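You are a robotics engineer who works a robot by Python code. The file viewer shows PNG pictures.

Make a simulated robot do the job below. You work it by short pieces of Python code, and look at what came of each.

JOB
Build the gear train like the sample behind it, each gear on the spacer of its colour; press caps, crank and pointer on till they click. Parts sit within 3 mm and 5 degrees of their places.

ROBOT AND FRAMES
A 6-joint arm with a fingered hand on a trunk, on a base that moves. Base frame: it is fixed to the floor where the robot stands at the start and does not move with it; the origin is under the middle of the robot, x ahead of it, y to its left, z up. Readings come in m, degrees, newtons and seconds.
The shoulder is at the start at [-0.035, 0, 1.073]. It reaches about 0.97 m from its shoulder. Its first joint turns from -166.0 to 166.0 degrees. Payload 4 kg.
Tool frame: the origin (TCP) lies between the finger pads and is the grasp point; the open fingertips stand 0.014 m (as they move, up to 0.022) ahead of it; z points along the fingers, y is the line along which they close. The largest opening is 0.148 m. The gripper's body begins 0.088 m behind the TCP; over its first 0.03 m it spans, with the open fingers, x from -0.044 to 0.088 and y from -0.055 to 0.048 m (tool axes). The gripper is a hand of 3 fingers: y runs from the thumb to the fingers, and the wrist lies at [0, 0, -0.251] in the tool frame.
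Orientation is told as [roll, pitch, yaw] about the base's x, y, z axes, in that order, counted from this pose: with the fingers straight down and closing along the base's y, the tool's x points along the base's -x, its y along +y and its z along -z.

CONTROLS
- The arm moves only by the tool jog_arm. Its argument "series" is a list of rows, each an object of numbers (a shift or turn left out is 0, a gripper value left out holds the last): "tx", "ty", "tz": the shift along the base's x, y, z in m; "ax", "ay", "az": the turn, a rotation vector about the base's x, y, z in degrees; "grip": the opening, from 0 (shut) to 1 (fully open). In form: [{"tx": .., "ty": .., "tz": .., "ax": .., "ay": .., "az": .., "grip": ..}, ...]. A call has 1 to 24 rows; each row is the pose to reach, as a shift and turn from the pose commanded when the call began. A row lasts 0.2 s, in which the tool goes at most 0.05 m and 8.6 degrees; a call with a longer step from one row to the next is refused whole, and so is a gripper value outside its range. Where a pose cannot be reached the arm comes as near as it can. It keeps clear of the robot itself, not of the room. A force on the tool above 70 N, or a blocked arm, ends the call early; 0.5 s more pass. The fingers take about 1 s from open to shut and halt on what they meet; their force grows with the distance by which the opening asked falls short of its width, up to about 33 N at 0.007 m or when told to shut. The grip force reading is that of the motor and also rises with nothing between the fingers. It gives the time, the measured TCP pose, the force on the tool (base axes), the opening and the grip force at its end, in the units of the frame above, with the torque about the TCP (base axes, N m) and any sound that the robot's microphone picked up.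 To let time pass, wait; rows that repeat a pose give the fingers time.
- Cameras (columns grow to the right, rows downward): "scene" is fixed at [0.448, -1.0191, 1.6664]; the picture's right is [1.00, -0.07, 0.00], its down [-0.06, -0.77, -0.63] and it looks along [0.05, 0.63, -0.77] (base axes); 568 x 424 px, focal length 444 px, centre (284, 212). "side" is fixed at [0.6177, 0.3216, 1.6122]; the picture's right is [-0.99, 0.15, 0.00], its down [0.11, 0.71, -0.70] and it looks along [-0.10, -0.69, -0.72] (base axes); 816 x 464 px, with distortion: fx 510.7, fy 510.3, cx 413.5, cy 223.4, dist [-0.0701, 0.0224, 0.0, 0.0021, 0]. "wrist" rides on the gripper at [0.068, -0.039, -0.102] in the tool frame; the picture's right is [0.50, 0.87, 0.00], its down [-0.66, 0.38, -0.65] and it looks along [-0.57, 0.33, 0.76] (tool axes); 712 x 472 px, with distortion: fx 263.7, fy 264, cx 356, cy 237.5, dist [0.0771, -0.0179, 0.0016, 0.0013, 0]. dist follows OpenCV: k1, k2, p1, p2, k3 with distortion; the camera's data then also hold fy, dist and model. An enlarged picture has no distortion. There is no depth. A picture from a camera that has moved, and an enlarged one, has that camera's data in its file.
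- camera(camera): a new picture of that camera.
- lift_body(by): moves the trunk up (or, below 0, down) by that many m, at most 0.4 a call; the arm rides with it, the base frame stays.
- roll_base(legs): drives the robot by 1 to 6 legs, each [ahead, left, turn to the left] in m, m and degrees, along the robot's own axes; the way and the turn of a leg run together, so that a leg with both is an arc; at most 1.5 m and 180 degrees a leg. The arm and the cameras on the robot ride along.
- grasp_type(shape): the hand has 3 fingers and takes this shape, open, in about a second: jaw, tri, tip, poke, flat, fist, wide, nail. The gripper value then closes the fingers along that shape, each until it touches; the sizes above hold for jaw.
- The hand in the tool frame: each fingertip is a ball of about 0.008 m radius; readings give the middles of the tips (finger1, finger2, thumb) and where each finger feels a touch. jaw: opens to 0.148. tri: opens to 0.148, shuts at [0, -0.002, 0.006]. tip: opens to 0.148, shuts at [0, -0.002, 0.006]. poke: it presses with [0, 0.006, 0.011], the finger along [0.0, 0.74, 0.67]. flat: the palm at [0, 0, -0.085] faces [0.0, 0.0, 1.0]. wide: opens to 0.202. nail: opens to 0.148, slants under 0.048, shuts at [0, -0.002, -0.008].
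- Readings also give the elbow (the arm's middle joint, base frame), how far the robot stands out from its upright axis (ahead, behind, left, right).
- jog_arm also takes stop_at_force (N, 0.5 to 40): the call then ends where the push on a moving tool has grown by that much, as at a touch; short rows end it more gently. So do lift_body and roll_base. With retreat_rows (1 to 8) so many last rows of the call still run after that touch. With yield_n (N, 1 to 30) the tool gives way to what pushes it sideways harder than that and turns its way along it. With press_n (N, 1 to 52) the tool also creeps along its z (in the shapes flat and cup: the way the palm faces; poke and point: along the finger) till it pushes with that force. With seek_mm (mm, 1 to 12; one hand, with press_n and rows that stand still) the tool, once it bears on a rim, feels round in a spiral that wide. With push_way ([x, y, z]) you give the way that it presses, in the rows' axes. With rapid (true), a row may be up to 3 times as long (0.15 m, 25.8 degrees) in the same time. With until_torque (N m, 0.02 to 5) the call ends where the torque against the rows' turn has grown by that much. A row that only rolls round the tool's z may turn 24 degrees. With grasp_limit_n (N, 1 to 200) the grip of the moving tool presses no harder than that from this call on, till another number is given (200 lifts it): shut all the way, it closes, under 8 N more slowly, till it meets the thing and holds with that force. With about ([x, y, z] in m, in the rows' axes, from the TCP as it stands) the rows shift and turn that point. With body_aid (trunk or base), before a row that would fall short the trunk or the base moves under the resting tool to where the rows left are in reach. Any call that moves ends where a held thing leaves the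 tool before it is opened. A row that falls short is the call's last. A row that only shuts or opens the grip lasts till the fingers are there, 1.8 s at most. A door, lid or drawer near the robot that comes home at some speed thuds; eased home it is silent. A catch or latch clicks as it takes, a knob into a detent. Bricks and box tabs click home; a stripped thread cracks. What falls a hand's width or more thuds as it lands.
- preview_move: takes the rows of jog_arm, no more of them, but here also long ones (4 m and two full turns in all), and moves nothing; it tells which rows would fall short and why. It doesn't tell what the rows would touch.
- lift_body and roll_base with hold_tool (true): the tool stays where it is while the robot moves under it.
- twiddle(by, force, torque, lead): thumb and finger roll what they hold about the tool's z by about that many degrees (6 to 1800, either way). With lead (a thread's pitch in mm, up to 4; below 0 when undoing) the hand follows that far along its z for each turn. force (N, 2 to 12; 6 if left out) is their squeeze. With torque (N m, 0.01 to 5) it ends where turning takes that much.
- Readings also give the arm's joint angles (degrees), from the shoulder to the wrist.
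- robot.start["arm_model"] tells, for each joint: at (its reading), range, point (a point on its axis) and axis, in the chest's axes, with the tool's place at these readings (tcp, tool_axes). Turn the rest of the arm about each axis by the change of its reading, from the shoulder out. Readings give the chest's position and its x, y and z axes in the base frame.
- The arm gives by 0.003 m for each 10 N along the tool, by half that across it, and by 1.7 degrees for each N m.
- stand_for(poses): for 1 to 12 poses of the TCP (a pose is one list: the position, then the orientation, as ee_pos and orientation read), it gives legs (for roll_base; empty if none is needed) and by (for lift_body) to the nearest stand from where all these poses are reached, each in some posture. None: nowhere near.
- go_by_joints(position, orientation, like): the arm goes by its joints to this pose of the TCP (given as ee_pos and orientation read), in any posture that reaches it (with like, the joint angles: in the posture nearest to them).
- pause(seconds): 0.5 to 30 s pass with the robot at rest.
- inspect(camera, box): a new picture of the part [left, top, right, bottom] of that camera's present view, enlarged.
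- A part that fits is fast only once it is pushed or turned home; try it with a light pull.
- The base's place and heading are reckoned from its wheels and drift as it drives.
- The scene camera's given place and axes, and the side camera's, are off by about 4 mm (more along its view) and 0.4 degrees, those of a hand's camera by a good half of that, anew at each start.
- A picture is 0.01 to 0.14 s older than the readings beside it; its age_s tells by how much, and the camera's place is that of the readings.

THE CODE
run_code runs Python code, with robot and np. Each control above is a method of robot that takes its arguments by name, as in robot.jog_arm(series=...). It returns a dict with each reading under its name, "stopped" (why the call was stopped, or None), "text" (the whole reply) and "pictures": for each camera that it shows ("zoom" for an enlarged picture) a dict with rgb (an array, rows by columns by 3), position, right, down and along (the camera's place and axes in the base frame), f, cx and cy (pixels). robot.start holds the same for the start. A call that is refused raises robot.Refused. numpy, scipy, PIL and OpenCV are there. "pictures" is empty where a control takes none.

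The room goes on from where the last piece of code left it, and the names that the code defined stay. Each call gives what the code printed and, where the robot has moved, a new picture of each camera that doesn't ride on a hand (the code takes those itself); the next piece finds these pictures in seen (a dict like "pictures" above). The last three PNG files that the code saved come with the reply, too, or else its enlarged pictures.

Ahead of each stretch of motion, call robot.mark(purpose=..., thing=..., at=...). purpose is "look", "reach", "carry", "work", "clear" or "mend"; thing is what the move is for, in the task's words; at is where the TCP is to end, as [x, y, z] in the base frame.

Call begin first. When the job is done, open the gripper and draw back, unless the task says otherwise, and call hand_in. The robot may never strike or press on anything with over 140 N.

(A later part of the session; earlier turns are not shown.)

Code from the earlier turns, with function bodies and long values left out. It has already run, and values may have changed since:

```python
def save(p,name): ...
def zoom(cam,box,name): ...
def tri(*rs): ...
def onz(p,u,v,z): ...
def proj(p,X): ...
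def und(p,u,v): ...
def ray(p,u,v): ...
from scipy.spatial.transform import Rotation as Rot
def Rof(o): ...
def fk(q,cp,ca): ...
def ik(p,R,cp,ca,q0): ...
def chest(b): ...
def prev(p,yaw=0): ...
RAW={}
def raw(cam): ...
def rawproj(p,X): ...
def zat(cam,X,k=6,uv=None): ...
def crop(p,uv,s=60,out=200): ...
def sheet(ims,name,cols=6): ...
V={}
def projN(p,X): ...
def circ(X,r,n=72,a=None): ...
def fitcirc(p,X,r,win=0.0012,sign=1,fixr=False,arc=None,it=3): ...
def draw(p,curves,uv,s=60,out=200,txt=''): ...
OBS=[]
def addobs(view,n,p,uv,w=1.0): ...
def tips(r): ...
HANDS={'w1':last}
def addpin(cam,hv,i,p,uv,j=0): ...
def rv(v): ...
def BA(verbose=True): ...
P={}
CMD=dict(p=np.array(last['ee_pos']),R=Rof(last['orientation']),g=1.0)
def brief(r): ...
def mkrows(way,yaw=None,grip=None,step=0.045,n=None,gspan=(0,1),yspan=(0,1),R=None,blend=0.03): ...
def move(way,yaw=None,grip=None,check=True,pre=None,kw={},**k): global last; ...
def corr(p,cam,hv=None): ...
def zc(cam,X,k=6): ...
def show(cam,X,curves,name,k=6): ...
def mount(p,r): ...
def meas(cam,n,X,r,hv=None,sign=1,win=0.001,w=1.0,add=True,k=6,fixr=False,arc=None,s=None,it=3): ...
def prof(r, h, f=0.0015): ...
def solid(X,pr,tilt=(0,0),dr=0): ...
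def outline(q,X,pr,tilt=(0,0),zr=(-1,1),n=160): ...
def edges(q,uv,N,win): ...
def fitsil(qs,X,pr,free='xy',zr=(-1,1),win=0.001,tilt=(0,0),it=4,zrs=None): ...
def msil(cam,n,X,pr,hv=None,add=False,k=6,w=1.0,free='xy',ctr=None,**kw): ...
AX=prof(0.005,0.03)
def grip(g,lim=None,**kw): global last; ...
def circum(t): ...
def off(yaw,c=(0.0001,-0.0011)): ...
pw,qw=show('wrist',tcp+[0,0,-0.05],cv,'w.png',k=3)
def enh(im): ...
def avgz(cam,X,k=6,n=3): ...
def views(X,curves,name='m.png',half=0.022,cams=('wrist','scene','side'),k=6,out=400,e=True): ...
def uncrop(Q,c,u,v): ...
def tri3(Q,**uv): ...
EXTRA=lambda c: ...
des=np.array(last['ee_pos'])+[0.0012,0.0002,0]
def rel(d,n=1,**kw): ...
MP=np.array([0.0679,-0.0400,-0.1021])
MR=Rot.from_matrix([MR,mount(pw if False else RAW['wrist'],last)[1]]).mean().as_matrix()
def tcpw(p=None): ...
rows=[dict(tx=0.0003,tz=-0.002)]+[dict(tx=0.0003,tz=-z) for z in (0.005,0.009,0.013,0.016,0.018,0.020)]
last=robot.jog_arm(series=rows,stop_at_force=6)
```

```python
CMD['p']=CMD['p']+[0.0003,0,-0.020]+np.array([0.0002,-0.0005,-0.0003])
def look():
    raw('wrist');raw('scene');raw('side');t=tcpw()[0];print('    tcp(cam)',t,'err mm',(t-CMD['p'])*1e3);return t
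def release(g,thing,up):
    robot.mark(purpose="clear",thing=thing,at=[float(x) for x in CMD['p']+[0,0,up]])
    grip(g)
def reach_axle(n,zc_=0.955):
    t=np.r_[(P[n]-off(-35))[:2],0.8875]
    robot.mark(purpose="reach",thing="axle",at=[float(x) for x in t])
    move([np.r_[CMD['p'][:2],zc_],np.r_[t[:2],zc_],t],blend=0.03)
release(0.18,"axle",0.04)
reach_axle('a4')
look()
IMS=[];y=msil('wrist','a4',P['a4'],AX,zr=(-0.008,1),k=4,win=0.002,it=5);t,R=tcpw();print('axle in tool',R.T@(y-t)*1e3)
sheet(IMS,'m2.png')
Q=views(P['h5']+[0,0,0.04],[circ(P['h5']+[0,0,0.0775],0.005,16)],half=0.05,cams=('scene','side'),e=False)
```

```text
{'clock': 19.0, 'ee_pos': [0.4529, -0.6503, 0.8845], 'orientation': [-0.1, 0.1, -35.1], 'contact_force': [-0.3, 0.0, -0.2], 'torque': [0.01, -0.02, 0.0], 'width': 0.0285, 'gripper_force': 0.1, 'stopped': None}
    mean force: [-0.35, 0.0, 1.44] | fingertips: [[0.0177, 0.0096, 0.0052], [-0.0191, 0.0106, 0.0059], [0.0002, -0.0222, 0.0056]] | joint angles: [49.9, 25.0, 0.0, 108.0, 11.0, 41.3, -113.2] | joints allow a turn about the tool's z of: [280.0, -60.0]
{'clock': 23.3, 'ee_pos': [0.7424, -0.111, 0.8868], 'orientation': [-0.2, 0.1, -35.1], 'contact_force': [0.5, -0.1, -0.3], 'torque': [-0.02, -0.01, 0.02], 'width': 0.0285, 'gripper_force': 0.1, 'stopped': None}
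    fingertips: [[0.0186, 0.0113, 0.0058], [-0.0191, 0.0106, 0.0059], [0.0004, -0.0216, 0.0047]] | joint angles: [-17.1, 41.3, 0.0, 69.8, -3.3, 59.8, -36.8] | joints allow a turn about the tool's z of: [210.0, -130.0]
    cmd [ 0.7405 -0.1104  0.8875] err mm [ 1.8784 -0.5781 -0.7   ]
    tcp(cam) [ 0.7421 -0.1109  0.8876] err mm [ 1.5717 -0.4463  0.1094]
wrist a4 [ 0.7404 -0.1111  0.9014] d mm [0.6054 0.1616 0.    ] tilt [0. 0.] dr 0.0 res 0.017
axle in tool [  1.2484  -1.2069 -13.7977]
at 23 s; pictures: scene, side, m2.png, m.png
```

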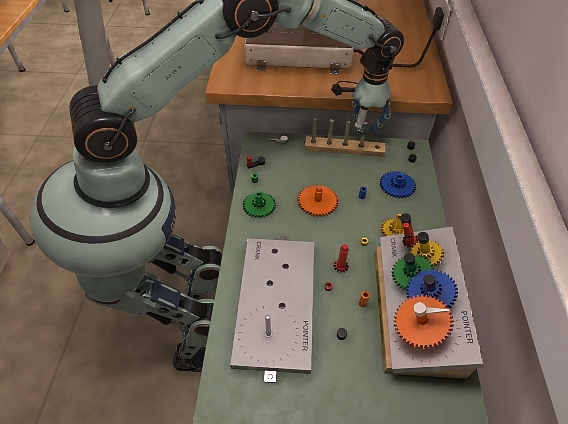

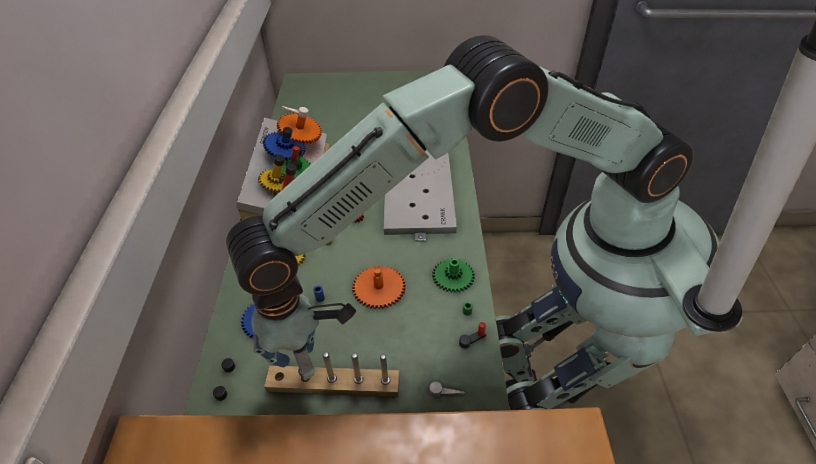

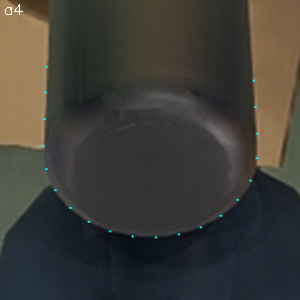

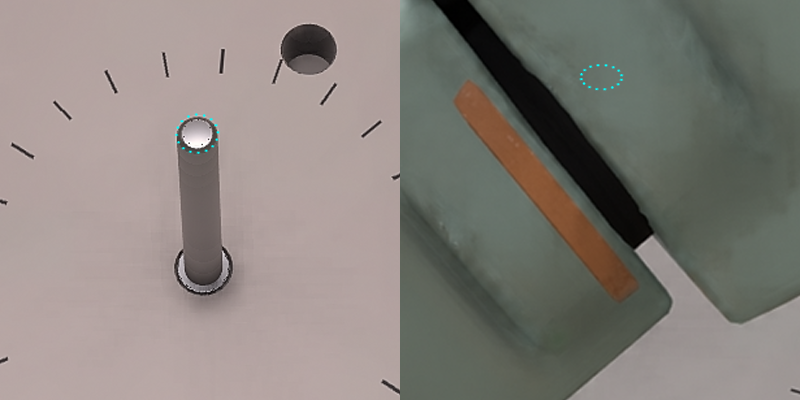

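```python
def carry_axle(hn,thing,c=(0.0,0.0)):
    grip(0,15)
    h=P[hn];tgt=np.r_[(h-off(-35))[:2]+c,0.908]
    robot.mark(purpose="carry",thing=thing,at=[float(tgt[0]),float(tgt[1]),0.886])
    move([np.r_[CMD['p'][:2],0.965],[tgt[0]+0.004,tgt[1]+0.008,0.96],tgt],blend=0.035,pre=[dict(tz=0.003),dict(tz=0.009)])
    return look()
def holeview(hn,half=0.018):
    return views(P[hn]+[0,0,0.010],[circ(P[hn],0.0075,16)],half=half)
carry_axle('h4',"axle to the second hole from the pointer")
Q=holeview('h4')
```

```text
{'clock': 24.9, 'ee_pos': [0.742, -0.1108, 0.8863], 'orientation': [-0.2, 0.1, -35.1], 'contact_force': [0.4, 0.1, -0.1], 'torque': [-0.02, 0.01, 0.01], 'width': 0.008, 'gripper_force': 15.3, 'stopped': None}
    mean force: [0.02, 0.04, 0.22] | fingertips: [[0.0103, 0.0067, 0.0053], [-0.0078, 0.0035, 0.0048], [0.0008, -0.0098, 0.005]] | touch: [[0.0063, 0.0029, 0.0056], [-0.0027, 0.0029, 0.005], [0.0008, -0.0041, 0.0047]] | joint angles: [-17.1, 41.3, 0.0, 70.0, -3.3, 59.6, -36.8] | joints allow a turn about the tool's z of: [210.0, -130.0]
{'clock': 29.2, 'ee_pos': [0.4837, -0.5898, 0.9068], 'orientation': [-0.1, 0.2, -35.1], 'contact_force': [-1.0, 0.3, -0.5], 'torque': [0.01, 0.01, -0.05], 'width': 0.008, 'gripper_force': 15.1, 'stopped': None}
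    fingertips: [[0.01, 0.0056, 0.0047], [-0.0071, 0.004, 0.0045], [0.0008, -0.0098, 0.005]] | touch: [[0.0067, 0.002, 0.0051], [-0.0027, 0.0022, 0.0053], [0.0005, -0.0053, 0.0053]] | joint angles: [42.3, 19.4, 0.0, 111.5, 9.5, 42.3, -104.3] | joints allow a turn about the tool's z of: [270.0, -60.0]
    cmd [ 0.4834 -0.5899  0.908 ] err mm [ 0.3161  0.1431 -1.2   ]
    tcp(cam) [ 0.4836 -0.5901  0.9059] err mm [ 0.2052 -0.173  -2.1174]
at 29 s; pictures: scene, side, m.png
```

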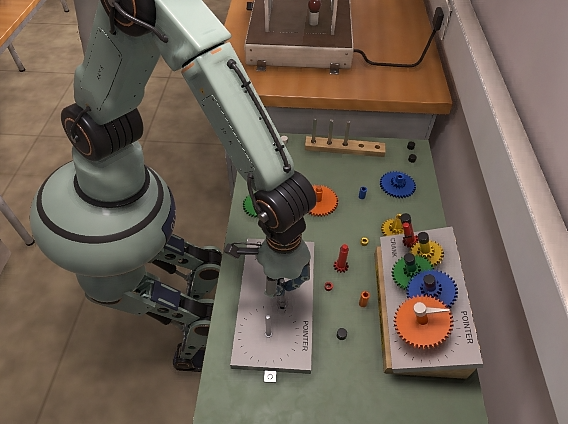

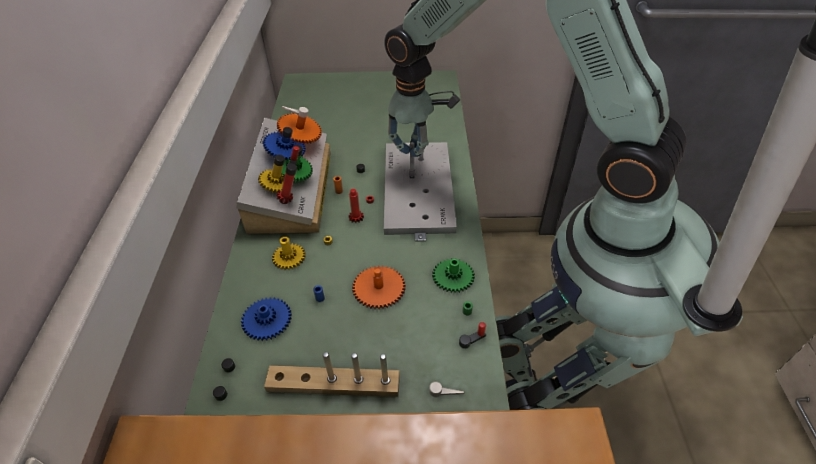

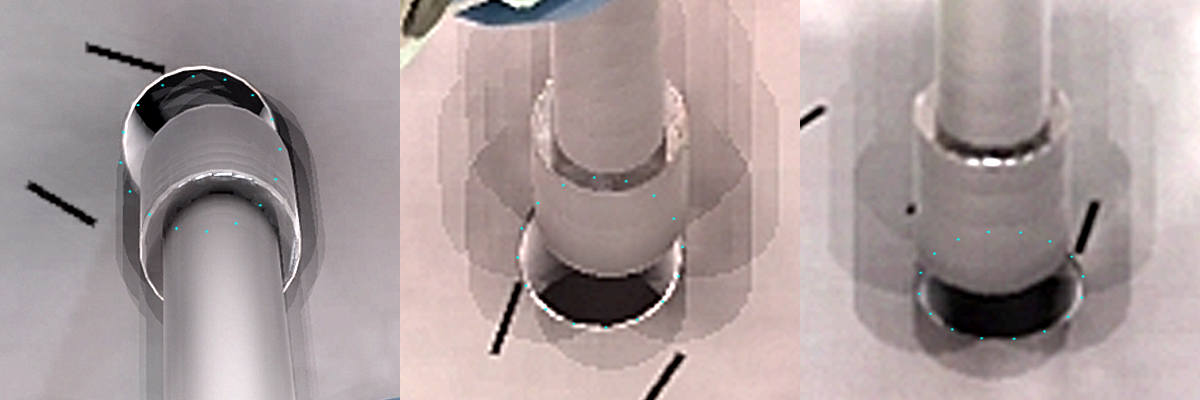

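```python
def lower(dx,dy,zs,f=6,**kw):
    global last
    rows=[dict(tx=dx,ty=dy,tz=-z) for z in zs]
    last=robot.jog_arm(series=rows,stop_at_force=f,**kw);brief(last)
    if last['stopped']: CMD['p']=np.array(last['ee_pos'])
    else: CMD['p']=CMD['p']+[dx,dy,-zs[-1]]
    return last
def insert_axle(dx,dy,zend=0.8848):
    D=tcpw()[0][2]-zend
    lower(dx,dy,[0.0005,0.002,0.005,0.009,0.013,D-0.004,D-0.0015,D]);look()
insert_axle(-0.0006,-0.00145)
Q=holeview('h4')
```

```text
{'clock': 31.3, 'ee_pos': [0.484, -0.5904, 0.8864], 'orientation': [-0.1, 0.1, -35.1], 'contact_force': [-0.2, 0.0, -0.2], 'torque': [0.03, -0.02, 0.03], 'width': 0.009, 'gripper_force': 14.7, 'stopped': None}
    fingertips: [[0.01, 0.0056, 0.0047], [-0.0086, 0.0048, 0.0058], [0.0008, -0.0098, 0.005]] | touch: [[0.0054, 0.0017, 0.0048], [-0.0033, 0.0024, 0.0047], [0.0011, -0.0053, 0.0052]] | joint angles: [42.2, 21.6, 0.0, 112.1, 10.0, 39.6, -104.9] | joints allow a turn about the tool's z of: [270.0, -60.0]
    tcp(cam) [ 0.4831 -0.5912  0.8873] err mm [0.3371 0.2027 0.405 ]
at 31 s; pictures: scene, side, m.png
```

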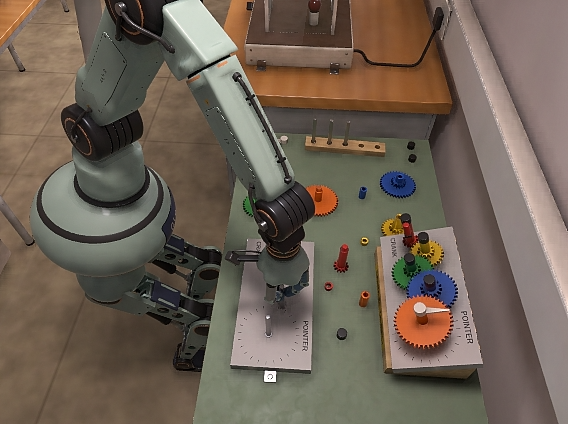

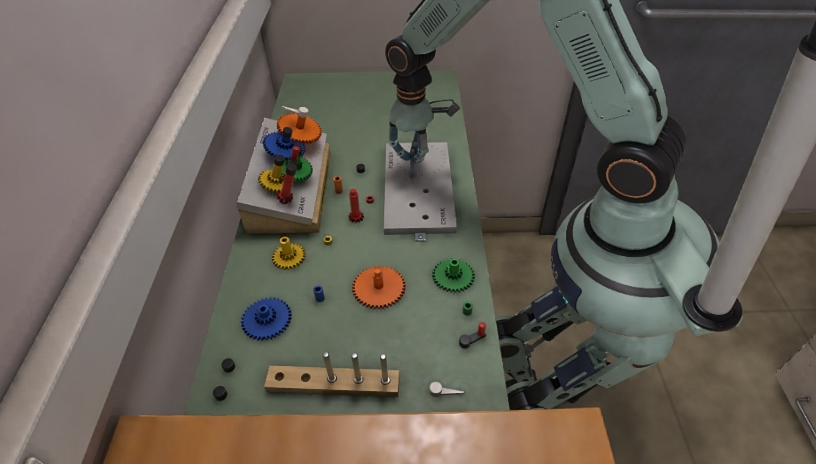

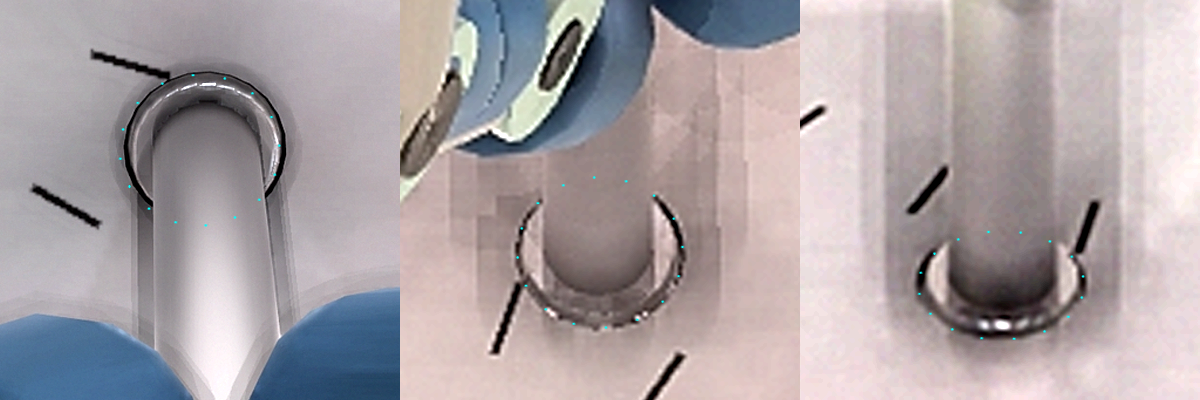

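```python
last=robot.jog_arm(series=[dict(tz=-0.0015)],stop_at_force=5);CMD['p']=CMD['p']+[0,0,-0.0015];brief(last)
release(0.18,"axle",0.04)
reach_axle('a3');look()
IMS=[];y=msil('wrist','a3',P['a3'],AX,zr=(-0.008,1),k=4,win=0.002,it=5);t,R=tcpw();a=R.T@(y-t)*1e3;print('axle in tool',a)
assert np.linalg.norm(a[:2]-[0.3,-0.8])<3
carry_axle('h3',"axle to the middle hole",c=(0,-0.0005))
Q=holeview('h3')
```

```text
{'clock': 31.8, 'ee_pos': [0.4842, -0.5931, 0.8855], 'orientation': [-0.1, 0.1, -35.1], 'contact_force': [0.4, 0.7, -0.8], 'torque': [0.03, 0.03, -0.01], 'width': 0.009, 'gripper_force': 15.5, 'stopped': None}
    fingertips: [[0.01, 0.0056, 0.0047], [-0.0086, 0.0048, 0.0058], [0.0008, -0.0098, 0.005]] | touch: [[0.0062, 0.0027, 0.0049], [-0.0034, 0.0014, 0.0043], [0.0002, -0.0055, 0.0054]] | joint angles: [42.2, 21.7, 0.0, 112.2, 10.1, 39.4, -104.9] | joints allow a turn about the tool's z of: [270.0, -60.0]
{'clock': 33.1, 'ee_pos': [0.4841, -0.593, 0.8857], 'orientation': [-0.1, 0.1, -35.1], 'contact_force': [0.7, 0.3, -0.3], 'torque': [-0.01, -0.02, -0.03], 'width': 0.0265, 'gripper_force': 0.0, 'stopped': None}
    mean force: [0.1, -0.01, -0.11] | fingertips: [[0.0192, 0.0104, 0.0062], [-0.0192, 0.0108, 0.0048], [0.0, -0.0211, 0.0066]] | joint angles: [42.2, 21.7, 0.0, 112.2, 10.0, 39.4, -104.9] | joints allow a turn about the tool's z of: [270.0, -60.0]
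{'clock': 36.9, 'ee_pos': [0.6969, -0.1013, 0.8877], 'orientation': [-0.2, 0.1, -35.1], 'contact_force': [0.2, 0.2, 0.3], 'torque': [0.06, 0.0, 0.06], 'width': 0.0263, 'gripper_force': 0.1, 'stopped': None}
    fingertips: [[0.0192, 0.0104, 0.0062], [-0.0192, 0.0108, 0.0048], [0.0, -0.0211, 0.0066]] | joint angles: [-19.3, 35.4, 0.0, 81.8, -4.0, 53.8, -33.9] | joints allow a turn about the tool's z of: [200.0, -130.0]
    cmd [ 0.6963 -0.1017  0.8875] err mm [0.5794 0.4048 0.2   ]
    tcp(cam) [ 0.698  -0.1012  0.8871] err mm [ 1.655   0.5292 -0.4174]
wrist a3 [ 0.6972 -0.1026  0.9014] d mm [ 1.6006 -0.0604  0.    ] tilt [0. 0.] dr 0.0 res 0.02
axle in tool [ -0.1958  -1.6561 -14.3252]
{'clock': 38.4, 'ee_pos': [0.6968, -0.1013, 0.888], 'orientation': [-0.2, 0.1, -35.1], 'contact_force': [1.8, -0.1, 0.2], 'torque': [0.0, -0.01, 0.02], 'width': 0.0047, 'gripper_force': 15.2, 'stopped': None}
    mean force: [-0.02, 0.03, 0.21] | fingertips: [[0.0091, 0.0043, 0.0048], [-0.0105, 0.0064, 0.0065], [0.0008, -0.008, 0.0049]] | touch: [[0.0041, 0.0035, 0.0038], [-0.0062, 0.0036, 0.0048], [-0.0014, -0.0021, 0.0055]] | joint angles: [-19.3, 35.4, 0.0, 81.9, -4.0, 53.8, -33.9] | joints allow a turn about the tool's z of: [200.0, -130.0]
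{'clock': 42.4, 'ee_pos': [0.4593, -0.5334, 0.9081], 'orientation': [-0.1, 0.2, -35.1], 'contact_force': [0.9, -0.8, -1.4], 'torque': [-0.03, -0.02, -0.01], 'width': 0.0047, 'gripper_force': 15.2, 'stopped': None}
    fingertips: [[0.009, 0.0053, 0.0056], [-0.0105, 0.0064, 0.0065], [-0.0002, -0.0065, 0.0055]] | touch: [[0.0027, 0.0036, 0.0052], [-0.0053, 0.004, 0.0047], [-0.0007, -0.0024, 0.0049]] | joint angles: [38.6, 12.8, 0.0, 122.2, 9.7, 38.0, -101.3] | joints allow a turn about the tool's z of: [270.0, -70.0]
    cmd [ 0.4606 -0.5347  0.908 ] err mm [-1.3011  1.2642  0.1   ]
    tcp(cam) [ 0.4598 -0.5342  0.9077] err mm [-0.7991  0.4168 -0.3164]
at 42 s; pictures: scene, side, m.png
```

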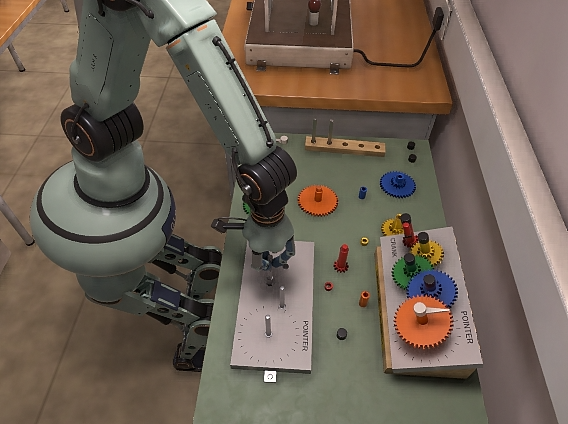

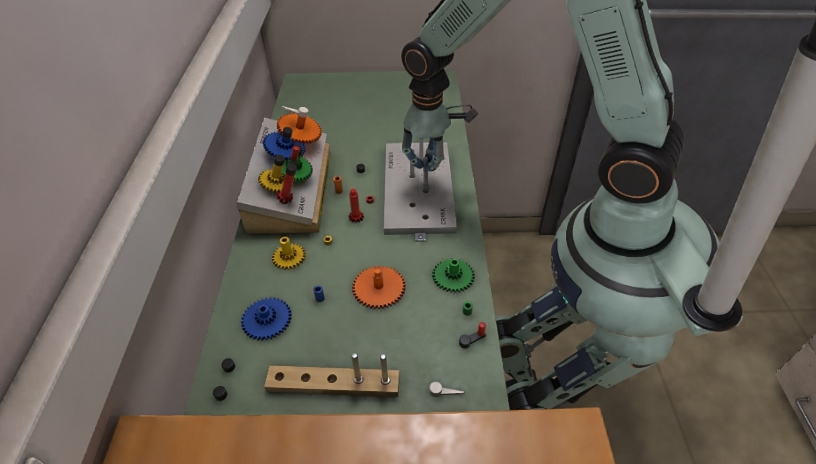

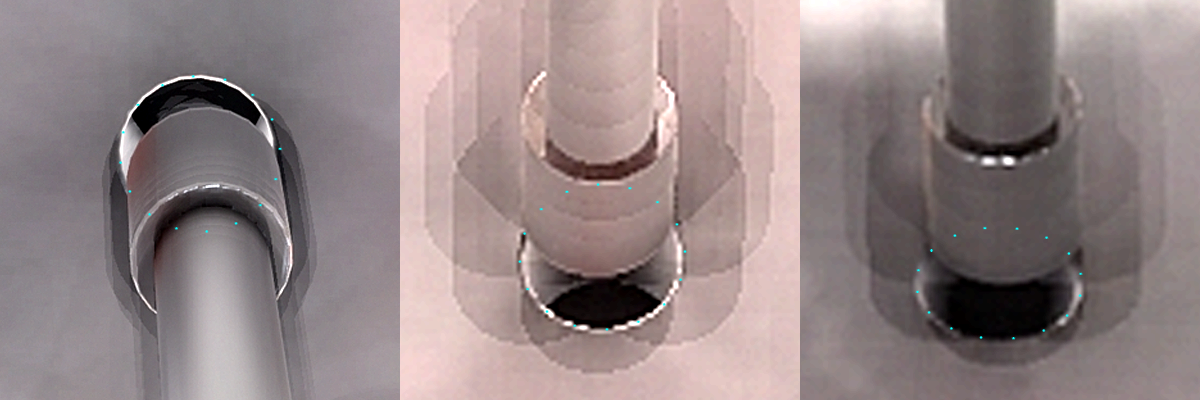

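```python
insert_axle(0.0002,-0.0006,zend=0.8845)
Q=holeview('h3')
```

```text
{'clock': 44.8, 'ee_pos': [0.46, -0.5361, 0.8879], 'orientation': [-0.1, 0.1, -35.1], 'contact_force': [-1.3, -0.3, 1.7], 'torque': [-0.02, -0.02, -0.02], 'width': 0.0047, 'gripper_force': 15.1, 'stopped': "stopped in row 8: the force on the tool changed by as much as was asked; the commanded pose now lies on the row's line, as far along as the tool got"}
    fingertips: [[0.0084, 0.0052, 0.005], [-0.0099, 0.0056, 0.0064], [-0.0002, -0.0065, 0.0055]] | touch: [[0.004, 0.0036, 0.0062], [-0.0058, 0.0051, 0.0056], [-0.001, -0.0021, 0.0054]] | joint angles: [38.5, 15.4, 0.0, 122.6, 10.3, 34.9, -101.9] | joints allow a turn about the tool's z of: [270.0, -70.0] | stopped in row 8: the force on the tool changed by as much as was asked; the commanded pose now lies on the row's line, as far along as the tool got
    tcp(cam) [ 0.4595 -0.5359  0.8873] err mm [-0.4837  0.2309 -0.594 ]
at 45 s; pictures: scene, side, m.png
```

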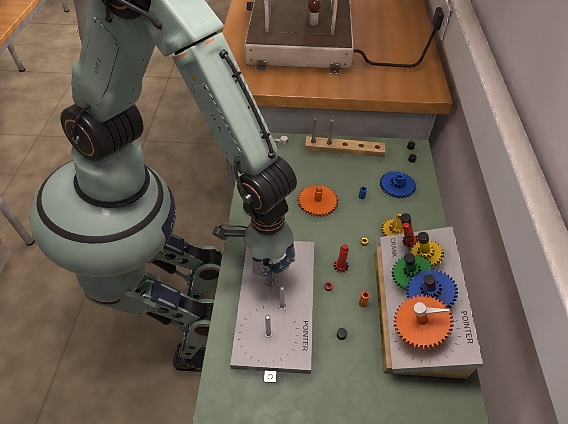

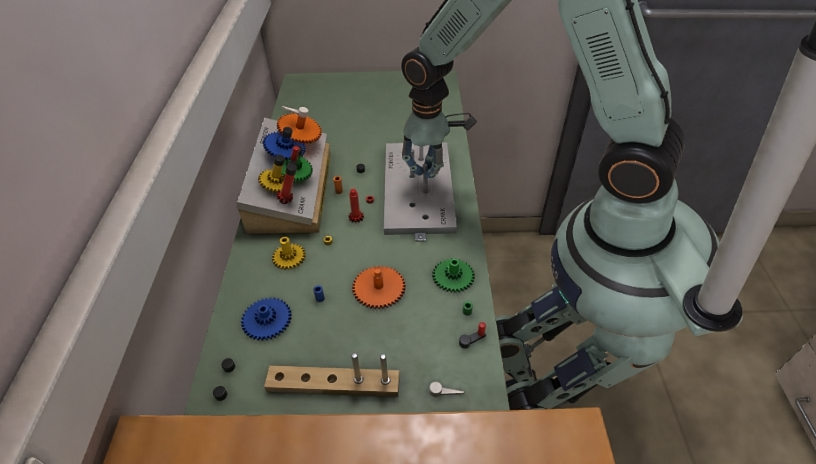

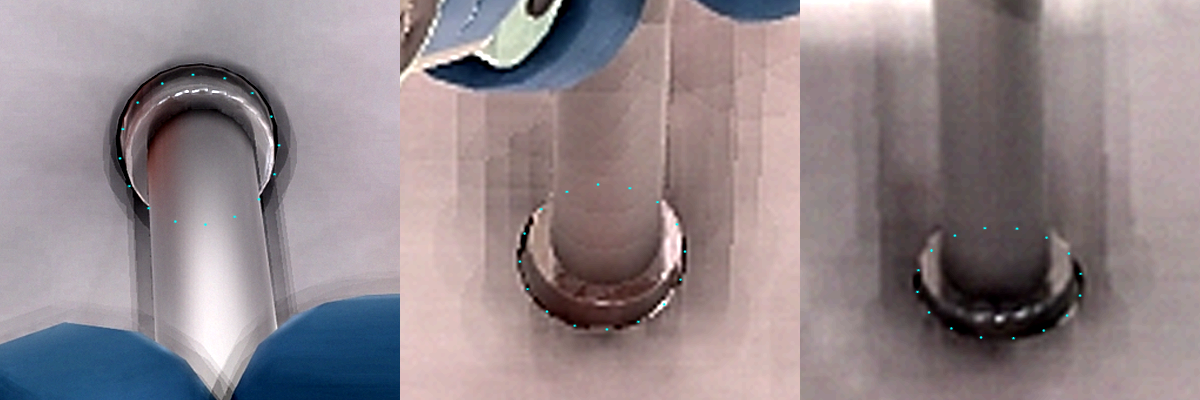

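```python
CMD['p']=np.array([0.4603,-0.5358,0.8875])
release(0.18,"axle",0.04)
reach_axle('a2');look()
IMS=[];y=msil('wrist','a2',P['a2'],AX,zr=(-0.008,1),k=4,win=0.002,it=5);t,R=tcpw();a=R.T@(y-t)*1e3;print('axle in tool',a)
Q=views((P['h3']+P['h5'])/2+[0,0,0.04],[circ(P[h]+[0,0,0.0775],0.005,16) for h in('h3','h4','h5')],half=0.085,cams=('scene','side'),e=False,out=600)
```

```text
{'clock': 45.8, 'ee_pos': [0.4609, -0.5342, 0.887], 'orientation': [-0.1, 0.1, -35.1], 'contact_force': [0.5, 0.6, 0.0], 'torque': [-0.02, 0.06, 0.02], 'width': 0.0286, 'gripper_force': 0.2, 'stopped': None}
    mean force: [-0.9, -0.3, 0.81] | fingertips: [[0.0178, 0.011, 0.0065], [-0.0193, 0.0105, 0.0058], [-0.0007, -0.0214, 0.0062]] | joint angles: [38.3, 15.4, 0.0, 122.6, 10.2, 34.9, -101.6] | joints allow a turn about the tool's z of: [270.0, -70.0]
{'clock': 49.5, 'ee_pos': [0.6528, -0.0915, 0.8875], 'orientation': [-0.2, 0.1, -35.1], 'contact_force': [-0.4, 0.0, 0.3], 'torque': [0.02, 0.04, 0.0], 'width': 0.0279, 'gripper_force': 0.0, 'stopped': None}
    fingertips: [[0.0178, 0.011, 0.0065], [-0.0181, 0.011, 0.0061], [-0.0007, -0.0214, 0.0062]] | joint angles: [-21.8, 30.5, 0.0, 91.7, -4.8, 49.1, -30.7] | joints allow a turn about the tool's z of: [200.0, -140.0]
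    cmd [ 0.6522 -0.0931  0.8875] err mm [0.6407 1.6302 0.    ]
    tcp(cam) [ 0.6523 -0.0915  0.8864] err mm [ 0.1232  1.5988 -1.1009]
wrist a2 [ 0.6504 -0.0938  0.9014] d mm [-1.0603  0.1475  0.    ] tilt [0. 0.] dr 0.0 res 0.022
axle in tool [  0.2583  -2.9946 -15.0145]
at 49 s; pictures: scene, side, m.png
```

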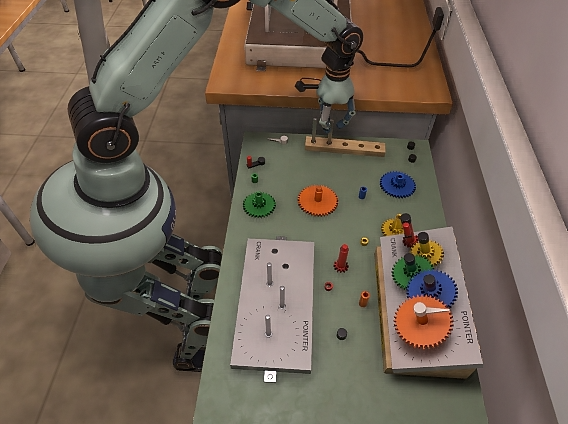

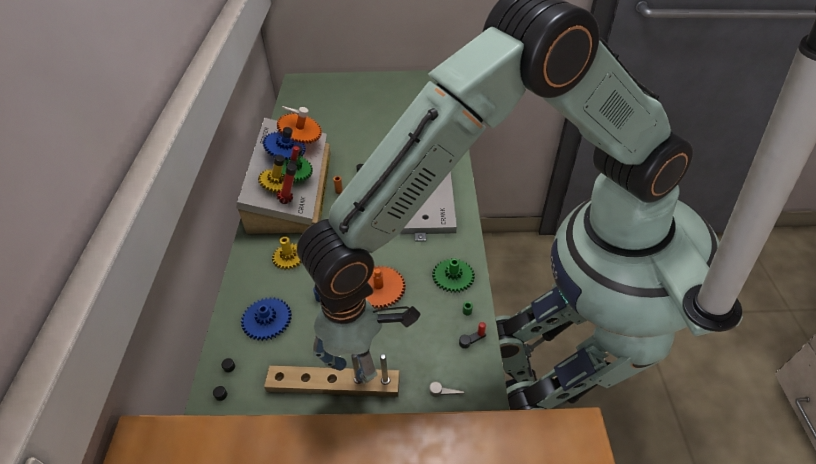

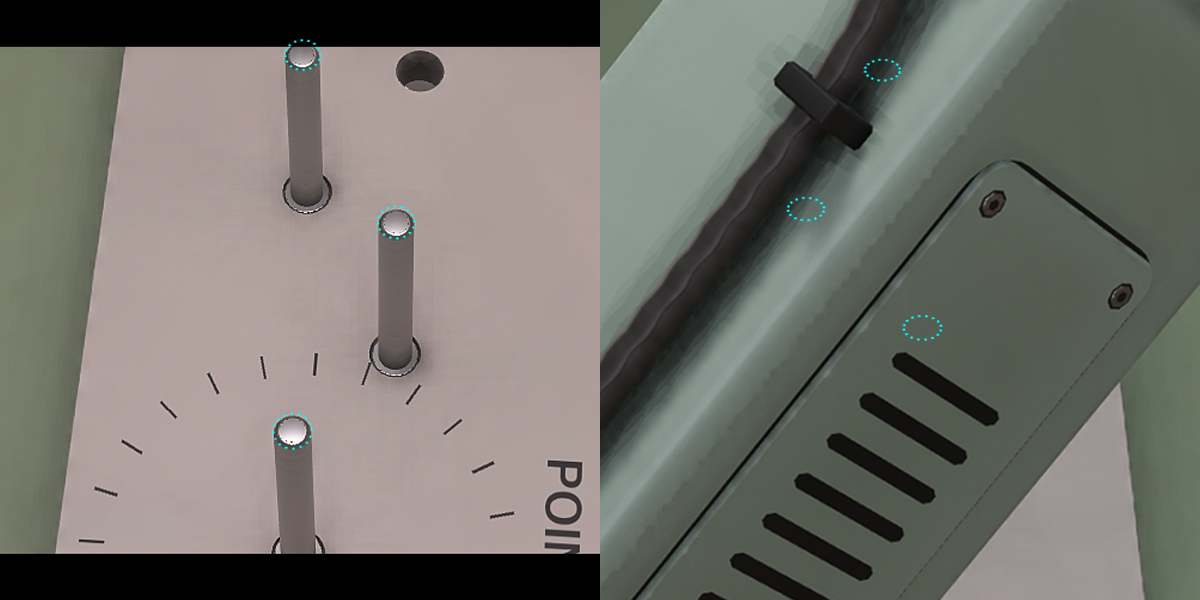

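```python
def close(d=(0,0,0),lim=15,g1=None):
    global last
    s=dict(tx=float(d[0]),ty=float(d[1]),tz=float(d[2]))
    rows=[dict(s,grip=g1 if g1 is not None else CMD['g']),dict(s,grip=0)] if np.linalg.norm(d)>0.0007 else [dict(grip=0)]
    if len(rows)==2: CMD['p']=CMD['p']+d
    last=robot.jog_arm(series=rows,grasp_limit_n=lim);CMD['g']=0;brief(last)
def carry_axle(hn,thing,c=(0.0,0.0)):
    h=P[hn];tgt=np.r_[(h-off(-35))[:2]+c,0.908]
    robot.mark(purpose="carry",thing=thing,at=[float(tgt[0]),float(tgt[1]),0.886])
    move([np.r_[CMD['p'][:2],0.965],[tgt[0]+0.004,tgt[1]+0.008,0.96],tgt],blend=0.035,pre=[dict(tz=0.003),dict(tz=0.009)])
    return look()
d=R@np.r_[(a[:2]-[0.3,-0.8])*1e-3,0];print(d)
close(np.r_[d[:2],0]*0.8)
carry_axle('h2',"axle to the second hole from the crank",c=(0,-0.0008))
Q=holeview('h2')
```

```text
[-0.0012 -0.0018  0.    ]
{'clock': 51.0, 'ee_pos': [0.6505, -0.0928, 0.8868], 'orientation': [-0.2, 0.1, -35.1], 'contact_force': [-1.0, 0.1, -0.2], 'torque': [-0.05, -0.01, 0.0], 'width': 0.0074, 'gripper_force': 10.2, 'stopped': None}
    fingertips: [[0.0082, 0.0038, 0.005], [-0.0087, 0.0043, 0.0063], [-0.0003, -0.0125, 0.0055]] | touch: [[0.0035, 0.0006, 0.0049], [-0.0044, 0.0021, 0.0069], [-0.0007, -0.0067, 0.0053]] | joint angles: [-21.7, 30.3, 0.0, 92.2, -4.8, 48.8, -30.8] | joints allow a turn about the tool's z of: [200.0, -140.0]
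{'clock': 54.6, 'ee_pos': [0.499, -0.4947, 0.9078], 'orientation': [-0.1, 0.2, -35.1], 'contact_force': [0.3, 0.1, -0.6], 'torque': [-0.01, 0.0, 0.01], 'width': 0.0075, 'gripper_force': 15.7, 'stopped': None}
    fingertips: [[0.0069, 0.0038, 0.0055], [-0.0085, 0.0057, 0.0052], [-0.0003, -0.0108, 0.0043]] | touch: [[0.003, 0.0012, 0.0052], [-0.0049, 0.0026, 0.0048], [-0.0004, -0.0064, 0.0055]] | joint angles: [30.8, 13.3, 0.0, 120.1, 7.8, 38.7, -91.9] | joints allow a turn about the tool's z of: [260.0, -80.0]
    cmd [ 0.4981 -0.4943  0.908 ] err mm [ 0.8798 -0.4225 -0.2   ]
    tcp(cam) [ 0.4992 -0.4947  0.908 ] err mm [ 1.0551 -0.4125  0.0271]
at 55 s; pictures: scene, side, m.png
```

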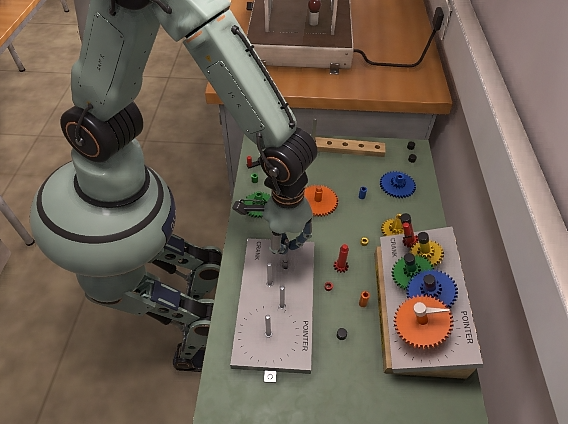

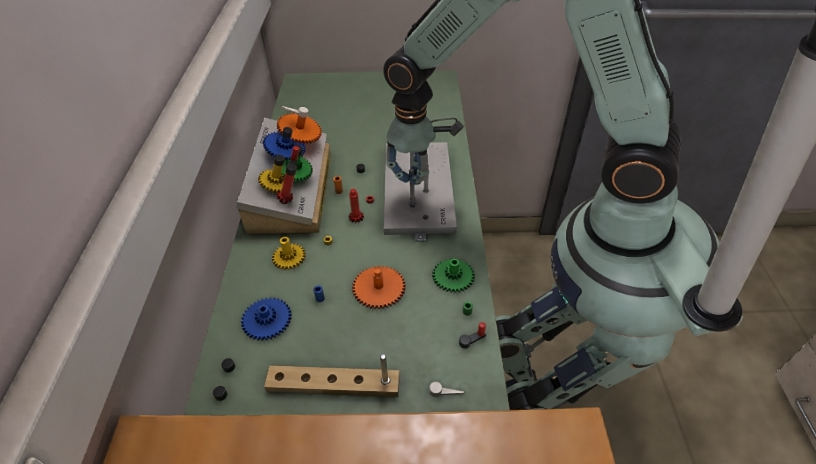

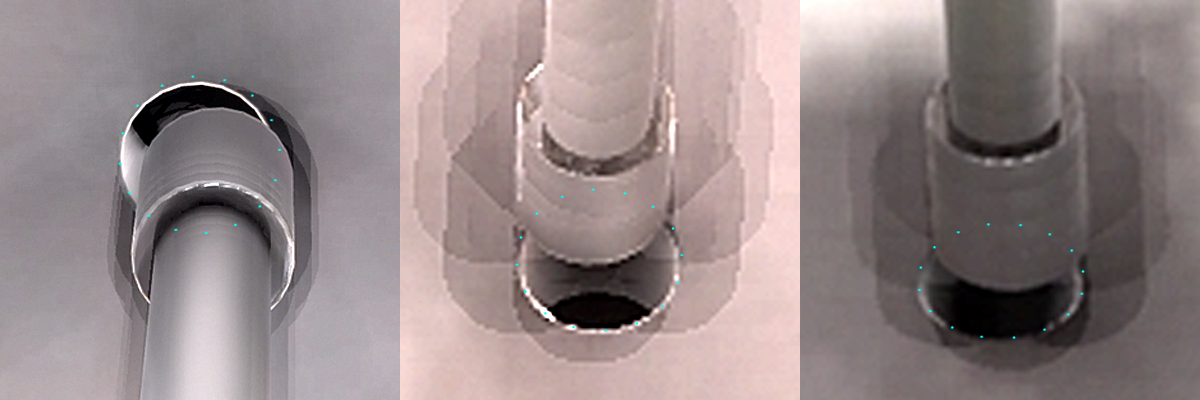

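```python
insert_axle(0.0007,-0.0015,zend=0.8845)
Q=holeview('h2')
```

```text
{'clock': 56.6, 'ee_pos': [0.5002, -0.4953, 0.885], 'orientation': [-0.1, 0.1, -35.1], 'contact_force': [-1.5, -0.4, 2.2], 'torque': [0.02, 0.0, -0.02], 'width': 0.0073, 'gripper_force': 14.9, 'stopped': None}
    fingertips: [[0.0079, 0.0043, 0.005], [-0.0092, 0.0052, 0.0059], [-0.0003, -0.0108, 0.0043]] | touch: [[0.0035, 0.0006, 0.0047], [-0.005, 0.0023, 0.0055], [-0.0006, -0.0057, 0.0049]] | joint angles: [30.5, 16.0, 0.0, 120.7, 8.3, 35.3, -92.3] | joints allow a turn about the tool's z of: [260.0, -80.0]
    tcp(cam) [ 0.4994 -0.4946  0.8856] err mm [0.5972 1.2031 1.1051]
at 57 s; pictures: scene, side, m.png
```

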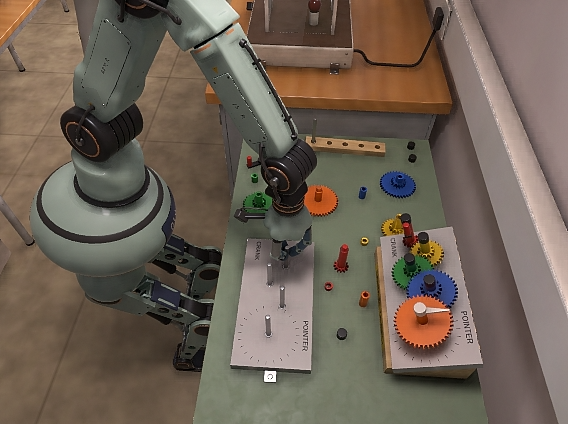

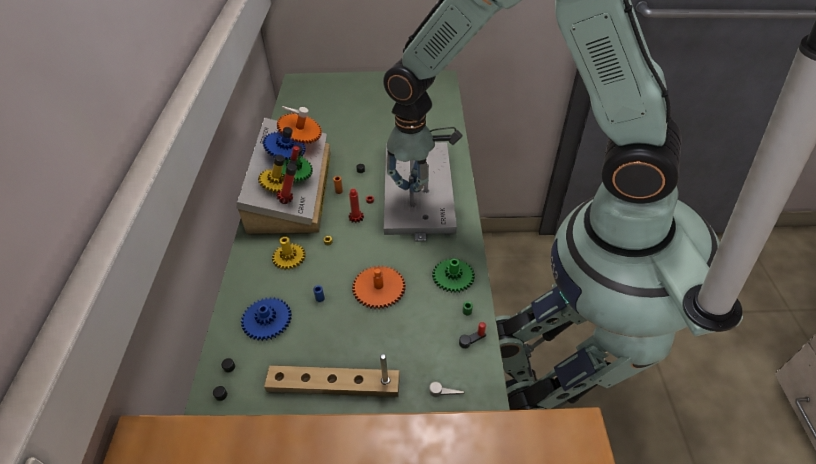

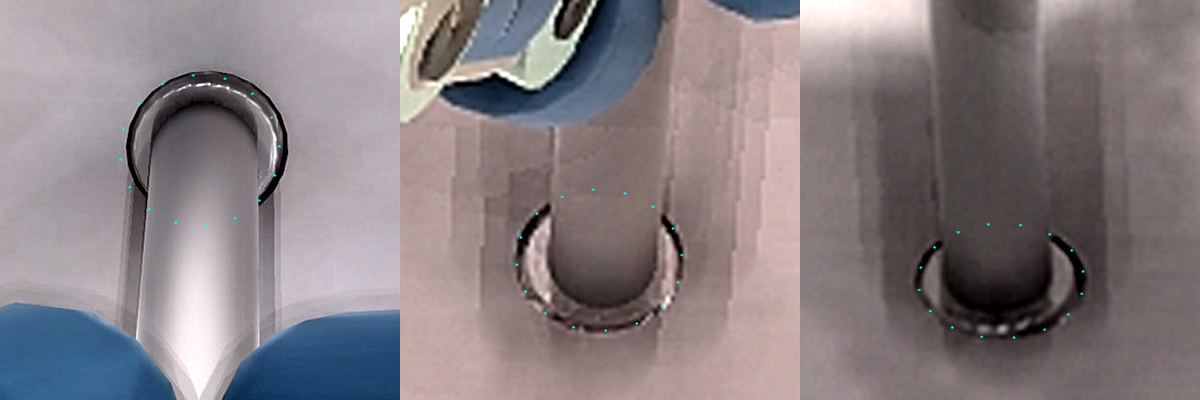

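```python
release(0.16,"axle",0.04)
reach_axle('a1');look()
IMS=[];y=msil('wrist','a1',P['a1'],AX,zr=(-0.008,1),k=4,win=0.002,it=5);t,R=tcpw();a=R.T@(y-t)*1e3;print('axle in tool',a)
assert np.linalg.norm(a[:2]-[0.3,-0.8])<3.5
d=R@np.r_[(a[:2]-[0.3,-0.8])*1e-3,0];print(d)
close(np.r_[d[:2],0]*0.7)
carry_axle('h1',"axle to the crank hole",c=(0,-0.0012))
Q=holeview('h1')
```

```text
{'clock': 57.7, 'ee_pos': [0.5003, -0.4947, 0.8852], 'orientation': [-0.1, 0.1, -35.1], 'contact_force': [-0.1, -0.7, 0.2], 'torque': [-0.01, 0.04, -0.01], 'width': 0.0239, 'gripper_force': 0.0, 'stopped': None}
    mean force: [-0.38, 0.14, 0.58] | fingertips: [[0.0172, 0.0098, 0.0054], [-0.0164, 0.0103, 0.0063], [-0.0003, -0.0202, 0.0067]] | joint angles: [30.5, 16.1, 0.0, 120.7, 8.3, 35.2, -92.3] | joints allow a turn about the tool's z of: [260.0, -80.0]
{'clock': 61.1, 'ee_pos': [0.6086, -0.083, 0.8864], 'orientation': [-0.2, 0.1, -35.1], 'contact_force': [-0.3, 0.3, 0.5], 'torque': [0.01, 0.0, 0.01], 'width': 0.0235, 'gripper_force': 0.0, 'stopped': None}
    fingertips: [[0.0172, 0.0098, 0.0054], [-0.0164, 0.0103, 0.0063], [-0.0003, -0.0202, 0.0067]] | joint angles: [-24.6, 26.1, 0.0, 100.5, -5.7, 44.9, -27.0] | joints allow a turn about the tool's z of: [200.0, -140.0]
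    cmd [ 0.6081 -0.0844  0.8875] err mm [ 0.4514  1.4449 -1.1   ]
    tcp(cam) [ 0.6095 -0.0825  0.8858] err mm [ 1.3298  1.9862 -1.6576]
wrist a1 [ 0.607  -0.0848  0.9015] d mm [-0.4432  0.5384  0.    ] tilt [0. 0.] dr 0.0 res 0.021
axle in tool [  0.7776  -3.3437 -15.6193]
[-0.0019 -0.0018  0.    ]
{'clock': 62.8, 'ee_pos': [0.6082, -0.085, 0.887], 'orientation': [-0.1, 0.1, -35.1], 'contact_force': [-0.3, -0.7, -0.6], 'torque': [0.03, -0.02, 0.01], 'width': 0.0079, 'gripper_force': 11.9, 'stopped': None}
    fingertips: [[0.0081, 0.0035, 0.0046], [-0.0098, 0.0062, 0.0045], [-0.0005, -0.0114, 0.0051]] | touch: [[0.0027, 0.0012, 0.0049], [-0.0048, 0.0027, 0.0054], [-0.001, -0.0049, 0.0054]] | joint angles: [-24.5, 25.8, 0.0, 101.0, -5.7, 44.6, -27.1] | joints allow a turn about the tool's z of: [200.0, -140.0]
{'clock': 66.3, 'ee_pos': [0.4763, -0.4529, 0.9074], 'orientation': [-0.1, 0.1, -35.1], 'contact_force': [0.0, -0.1, -1.0], 'torque': [-0.01, 0.0, -0.01], 'width': 0.0076, 'gripper_force': 15.0, 'stopped': None}
    fingertips: [[0.0071, 0.0045, 0.0052], [-0.0104, 0.0049, 0.0046], [0.0003, -0.0096, 0.0051]] | touch: [[0.0031, 0.0018, 0.0052], [-0.0061, 0.0017, 0.0047], [-0.001, -0.0053, 0.0053]] | joint angles: [26.6, 8.6, 0.0, 127.5, 7.3, 35.6, -87.6] | joints allow a turn about the tool's z of: [260.0, -80.0]
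    cmd [ 0.4762 -0.4521  0.908 ] err mm [ 0.0615 -0.8222 -0.6   ]
    tcp(cam) [ 0.479  -0.4508  0.9063] err mm [ 2.7641  1.2553 -1.717 ]
at 66 s; pictures: scene, side, m.png
```

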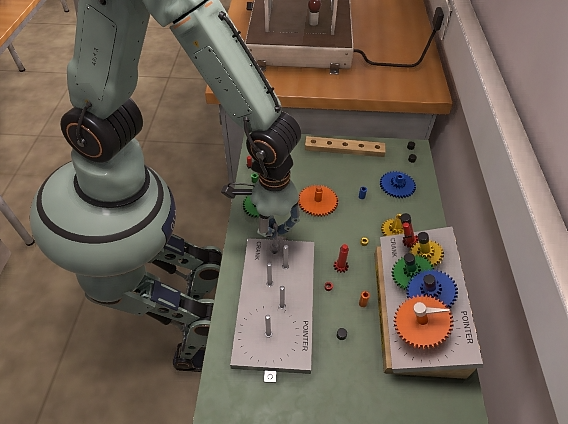

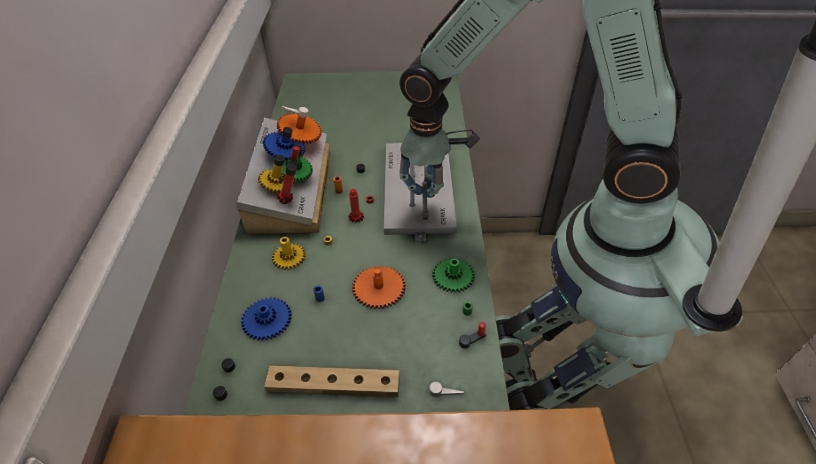

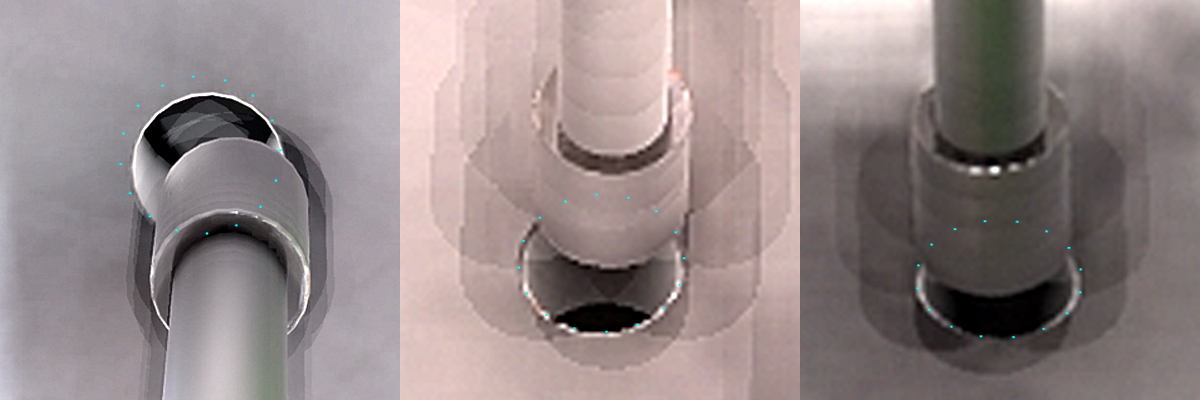

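```python
for i in range(2): look()
Q=holeview('h1')
```

```text
tcp(cam) [ 0.479  -0.4508  0.9063] err mm [ 2.7641  1.2553 -1.717 ]
    tcp(cam) [ 0.479  -0.4508  0.9063] err mm [ 2.7641  1.2553 -1.717 ]
at 66 s; pictures: m.png
```

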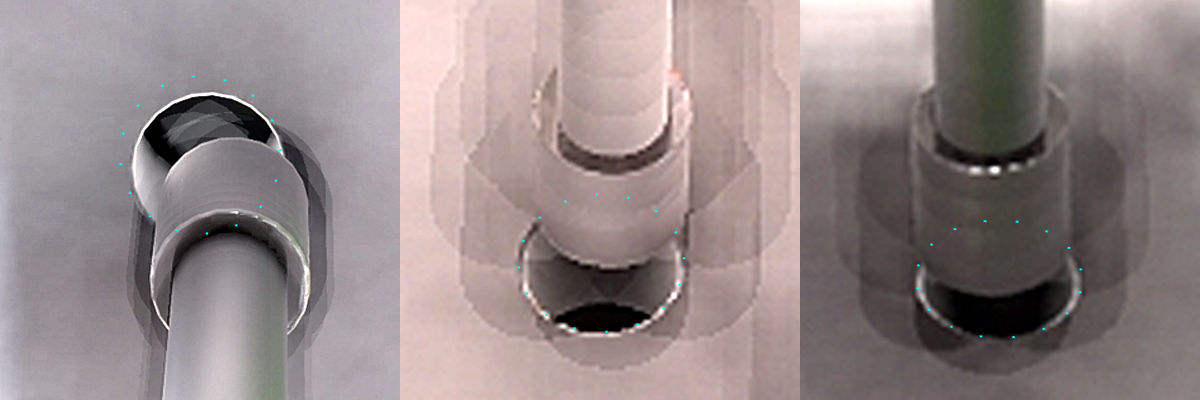

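```python
D=0.0230
lower(-0.0007,-0.0020,[0.0003,0.0015,0.005,0.009,0.013,D-0.004,D-0.0015,D]);look()
Q=holeview('h1')
```

```text
{'clock': 68.3, 'ee_pos': [0.477, -0.4525, 0.8866], 'orientation': [-0.1, 0.1, -35.1], 'contact_force': [-0.7, 0.2, 1.3], 'torque': [-0.01, 0.02, 0.0], 'width': 0.0077, 'gripper_force': 15.0, 'stopped': None}
    fingertips: [[0.007, 0.0041, 0.0035], [-0.0104, 0.0049, 0.0046], [0.0003, -0.0096, 0.0051]] | touch: [[0.0028, 0.0015, 0.0048], [-0.0063, 0.0023, 0.0049], [-0.0015, -0.0055, 0.005]] | joint angles: [26.7, 11.5, 0.0, 128.3, 8.0, 31.9, -88.5] | joints allow a turn about the tool's z of: [260.0, -80.0]
    tcp(cam) [ 0.4761 -0.4522  0.8847] err mm [ 0.5861  1.8305 -0.2624]
at 68 s; pictures: scene, side, m.png
```

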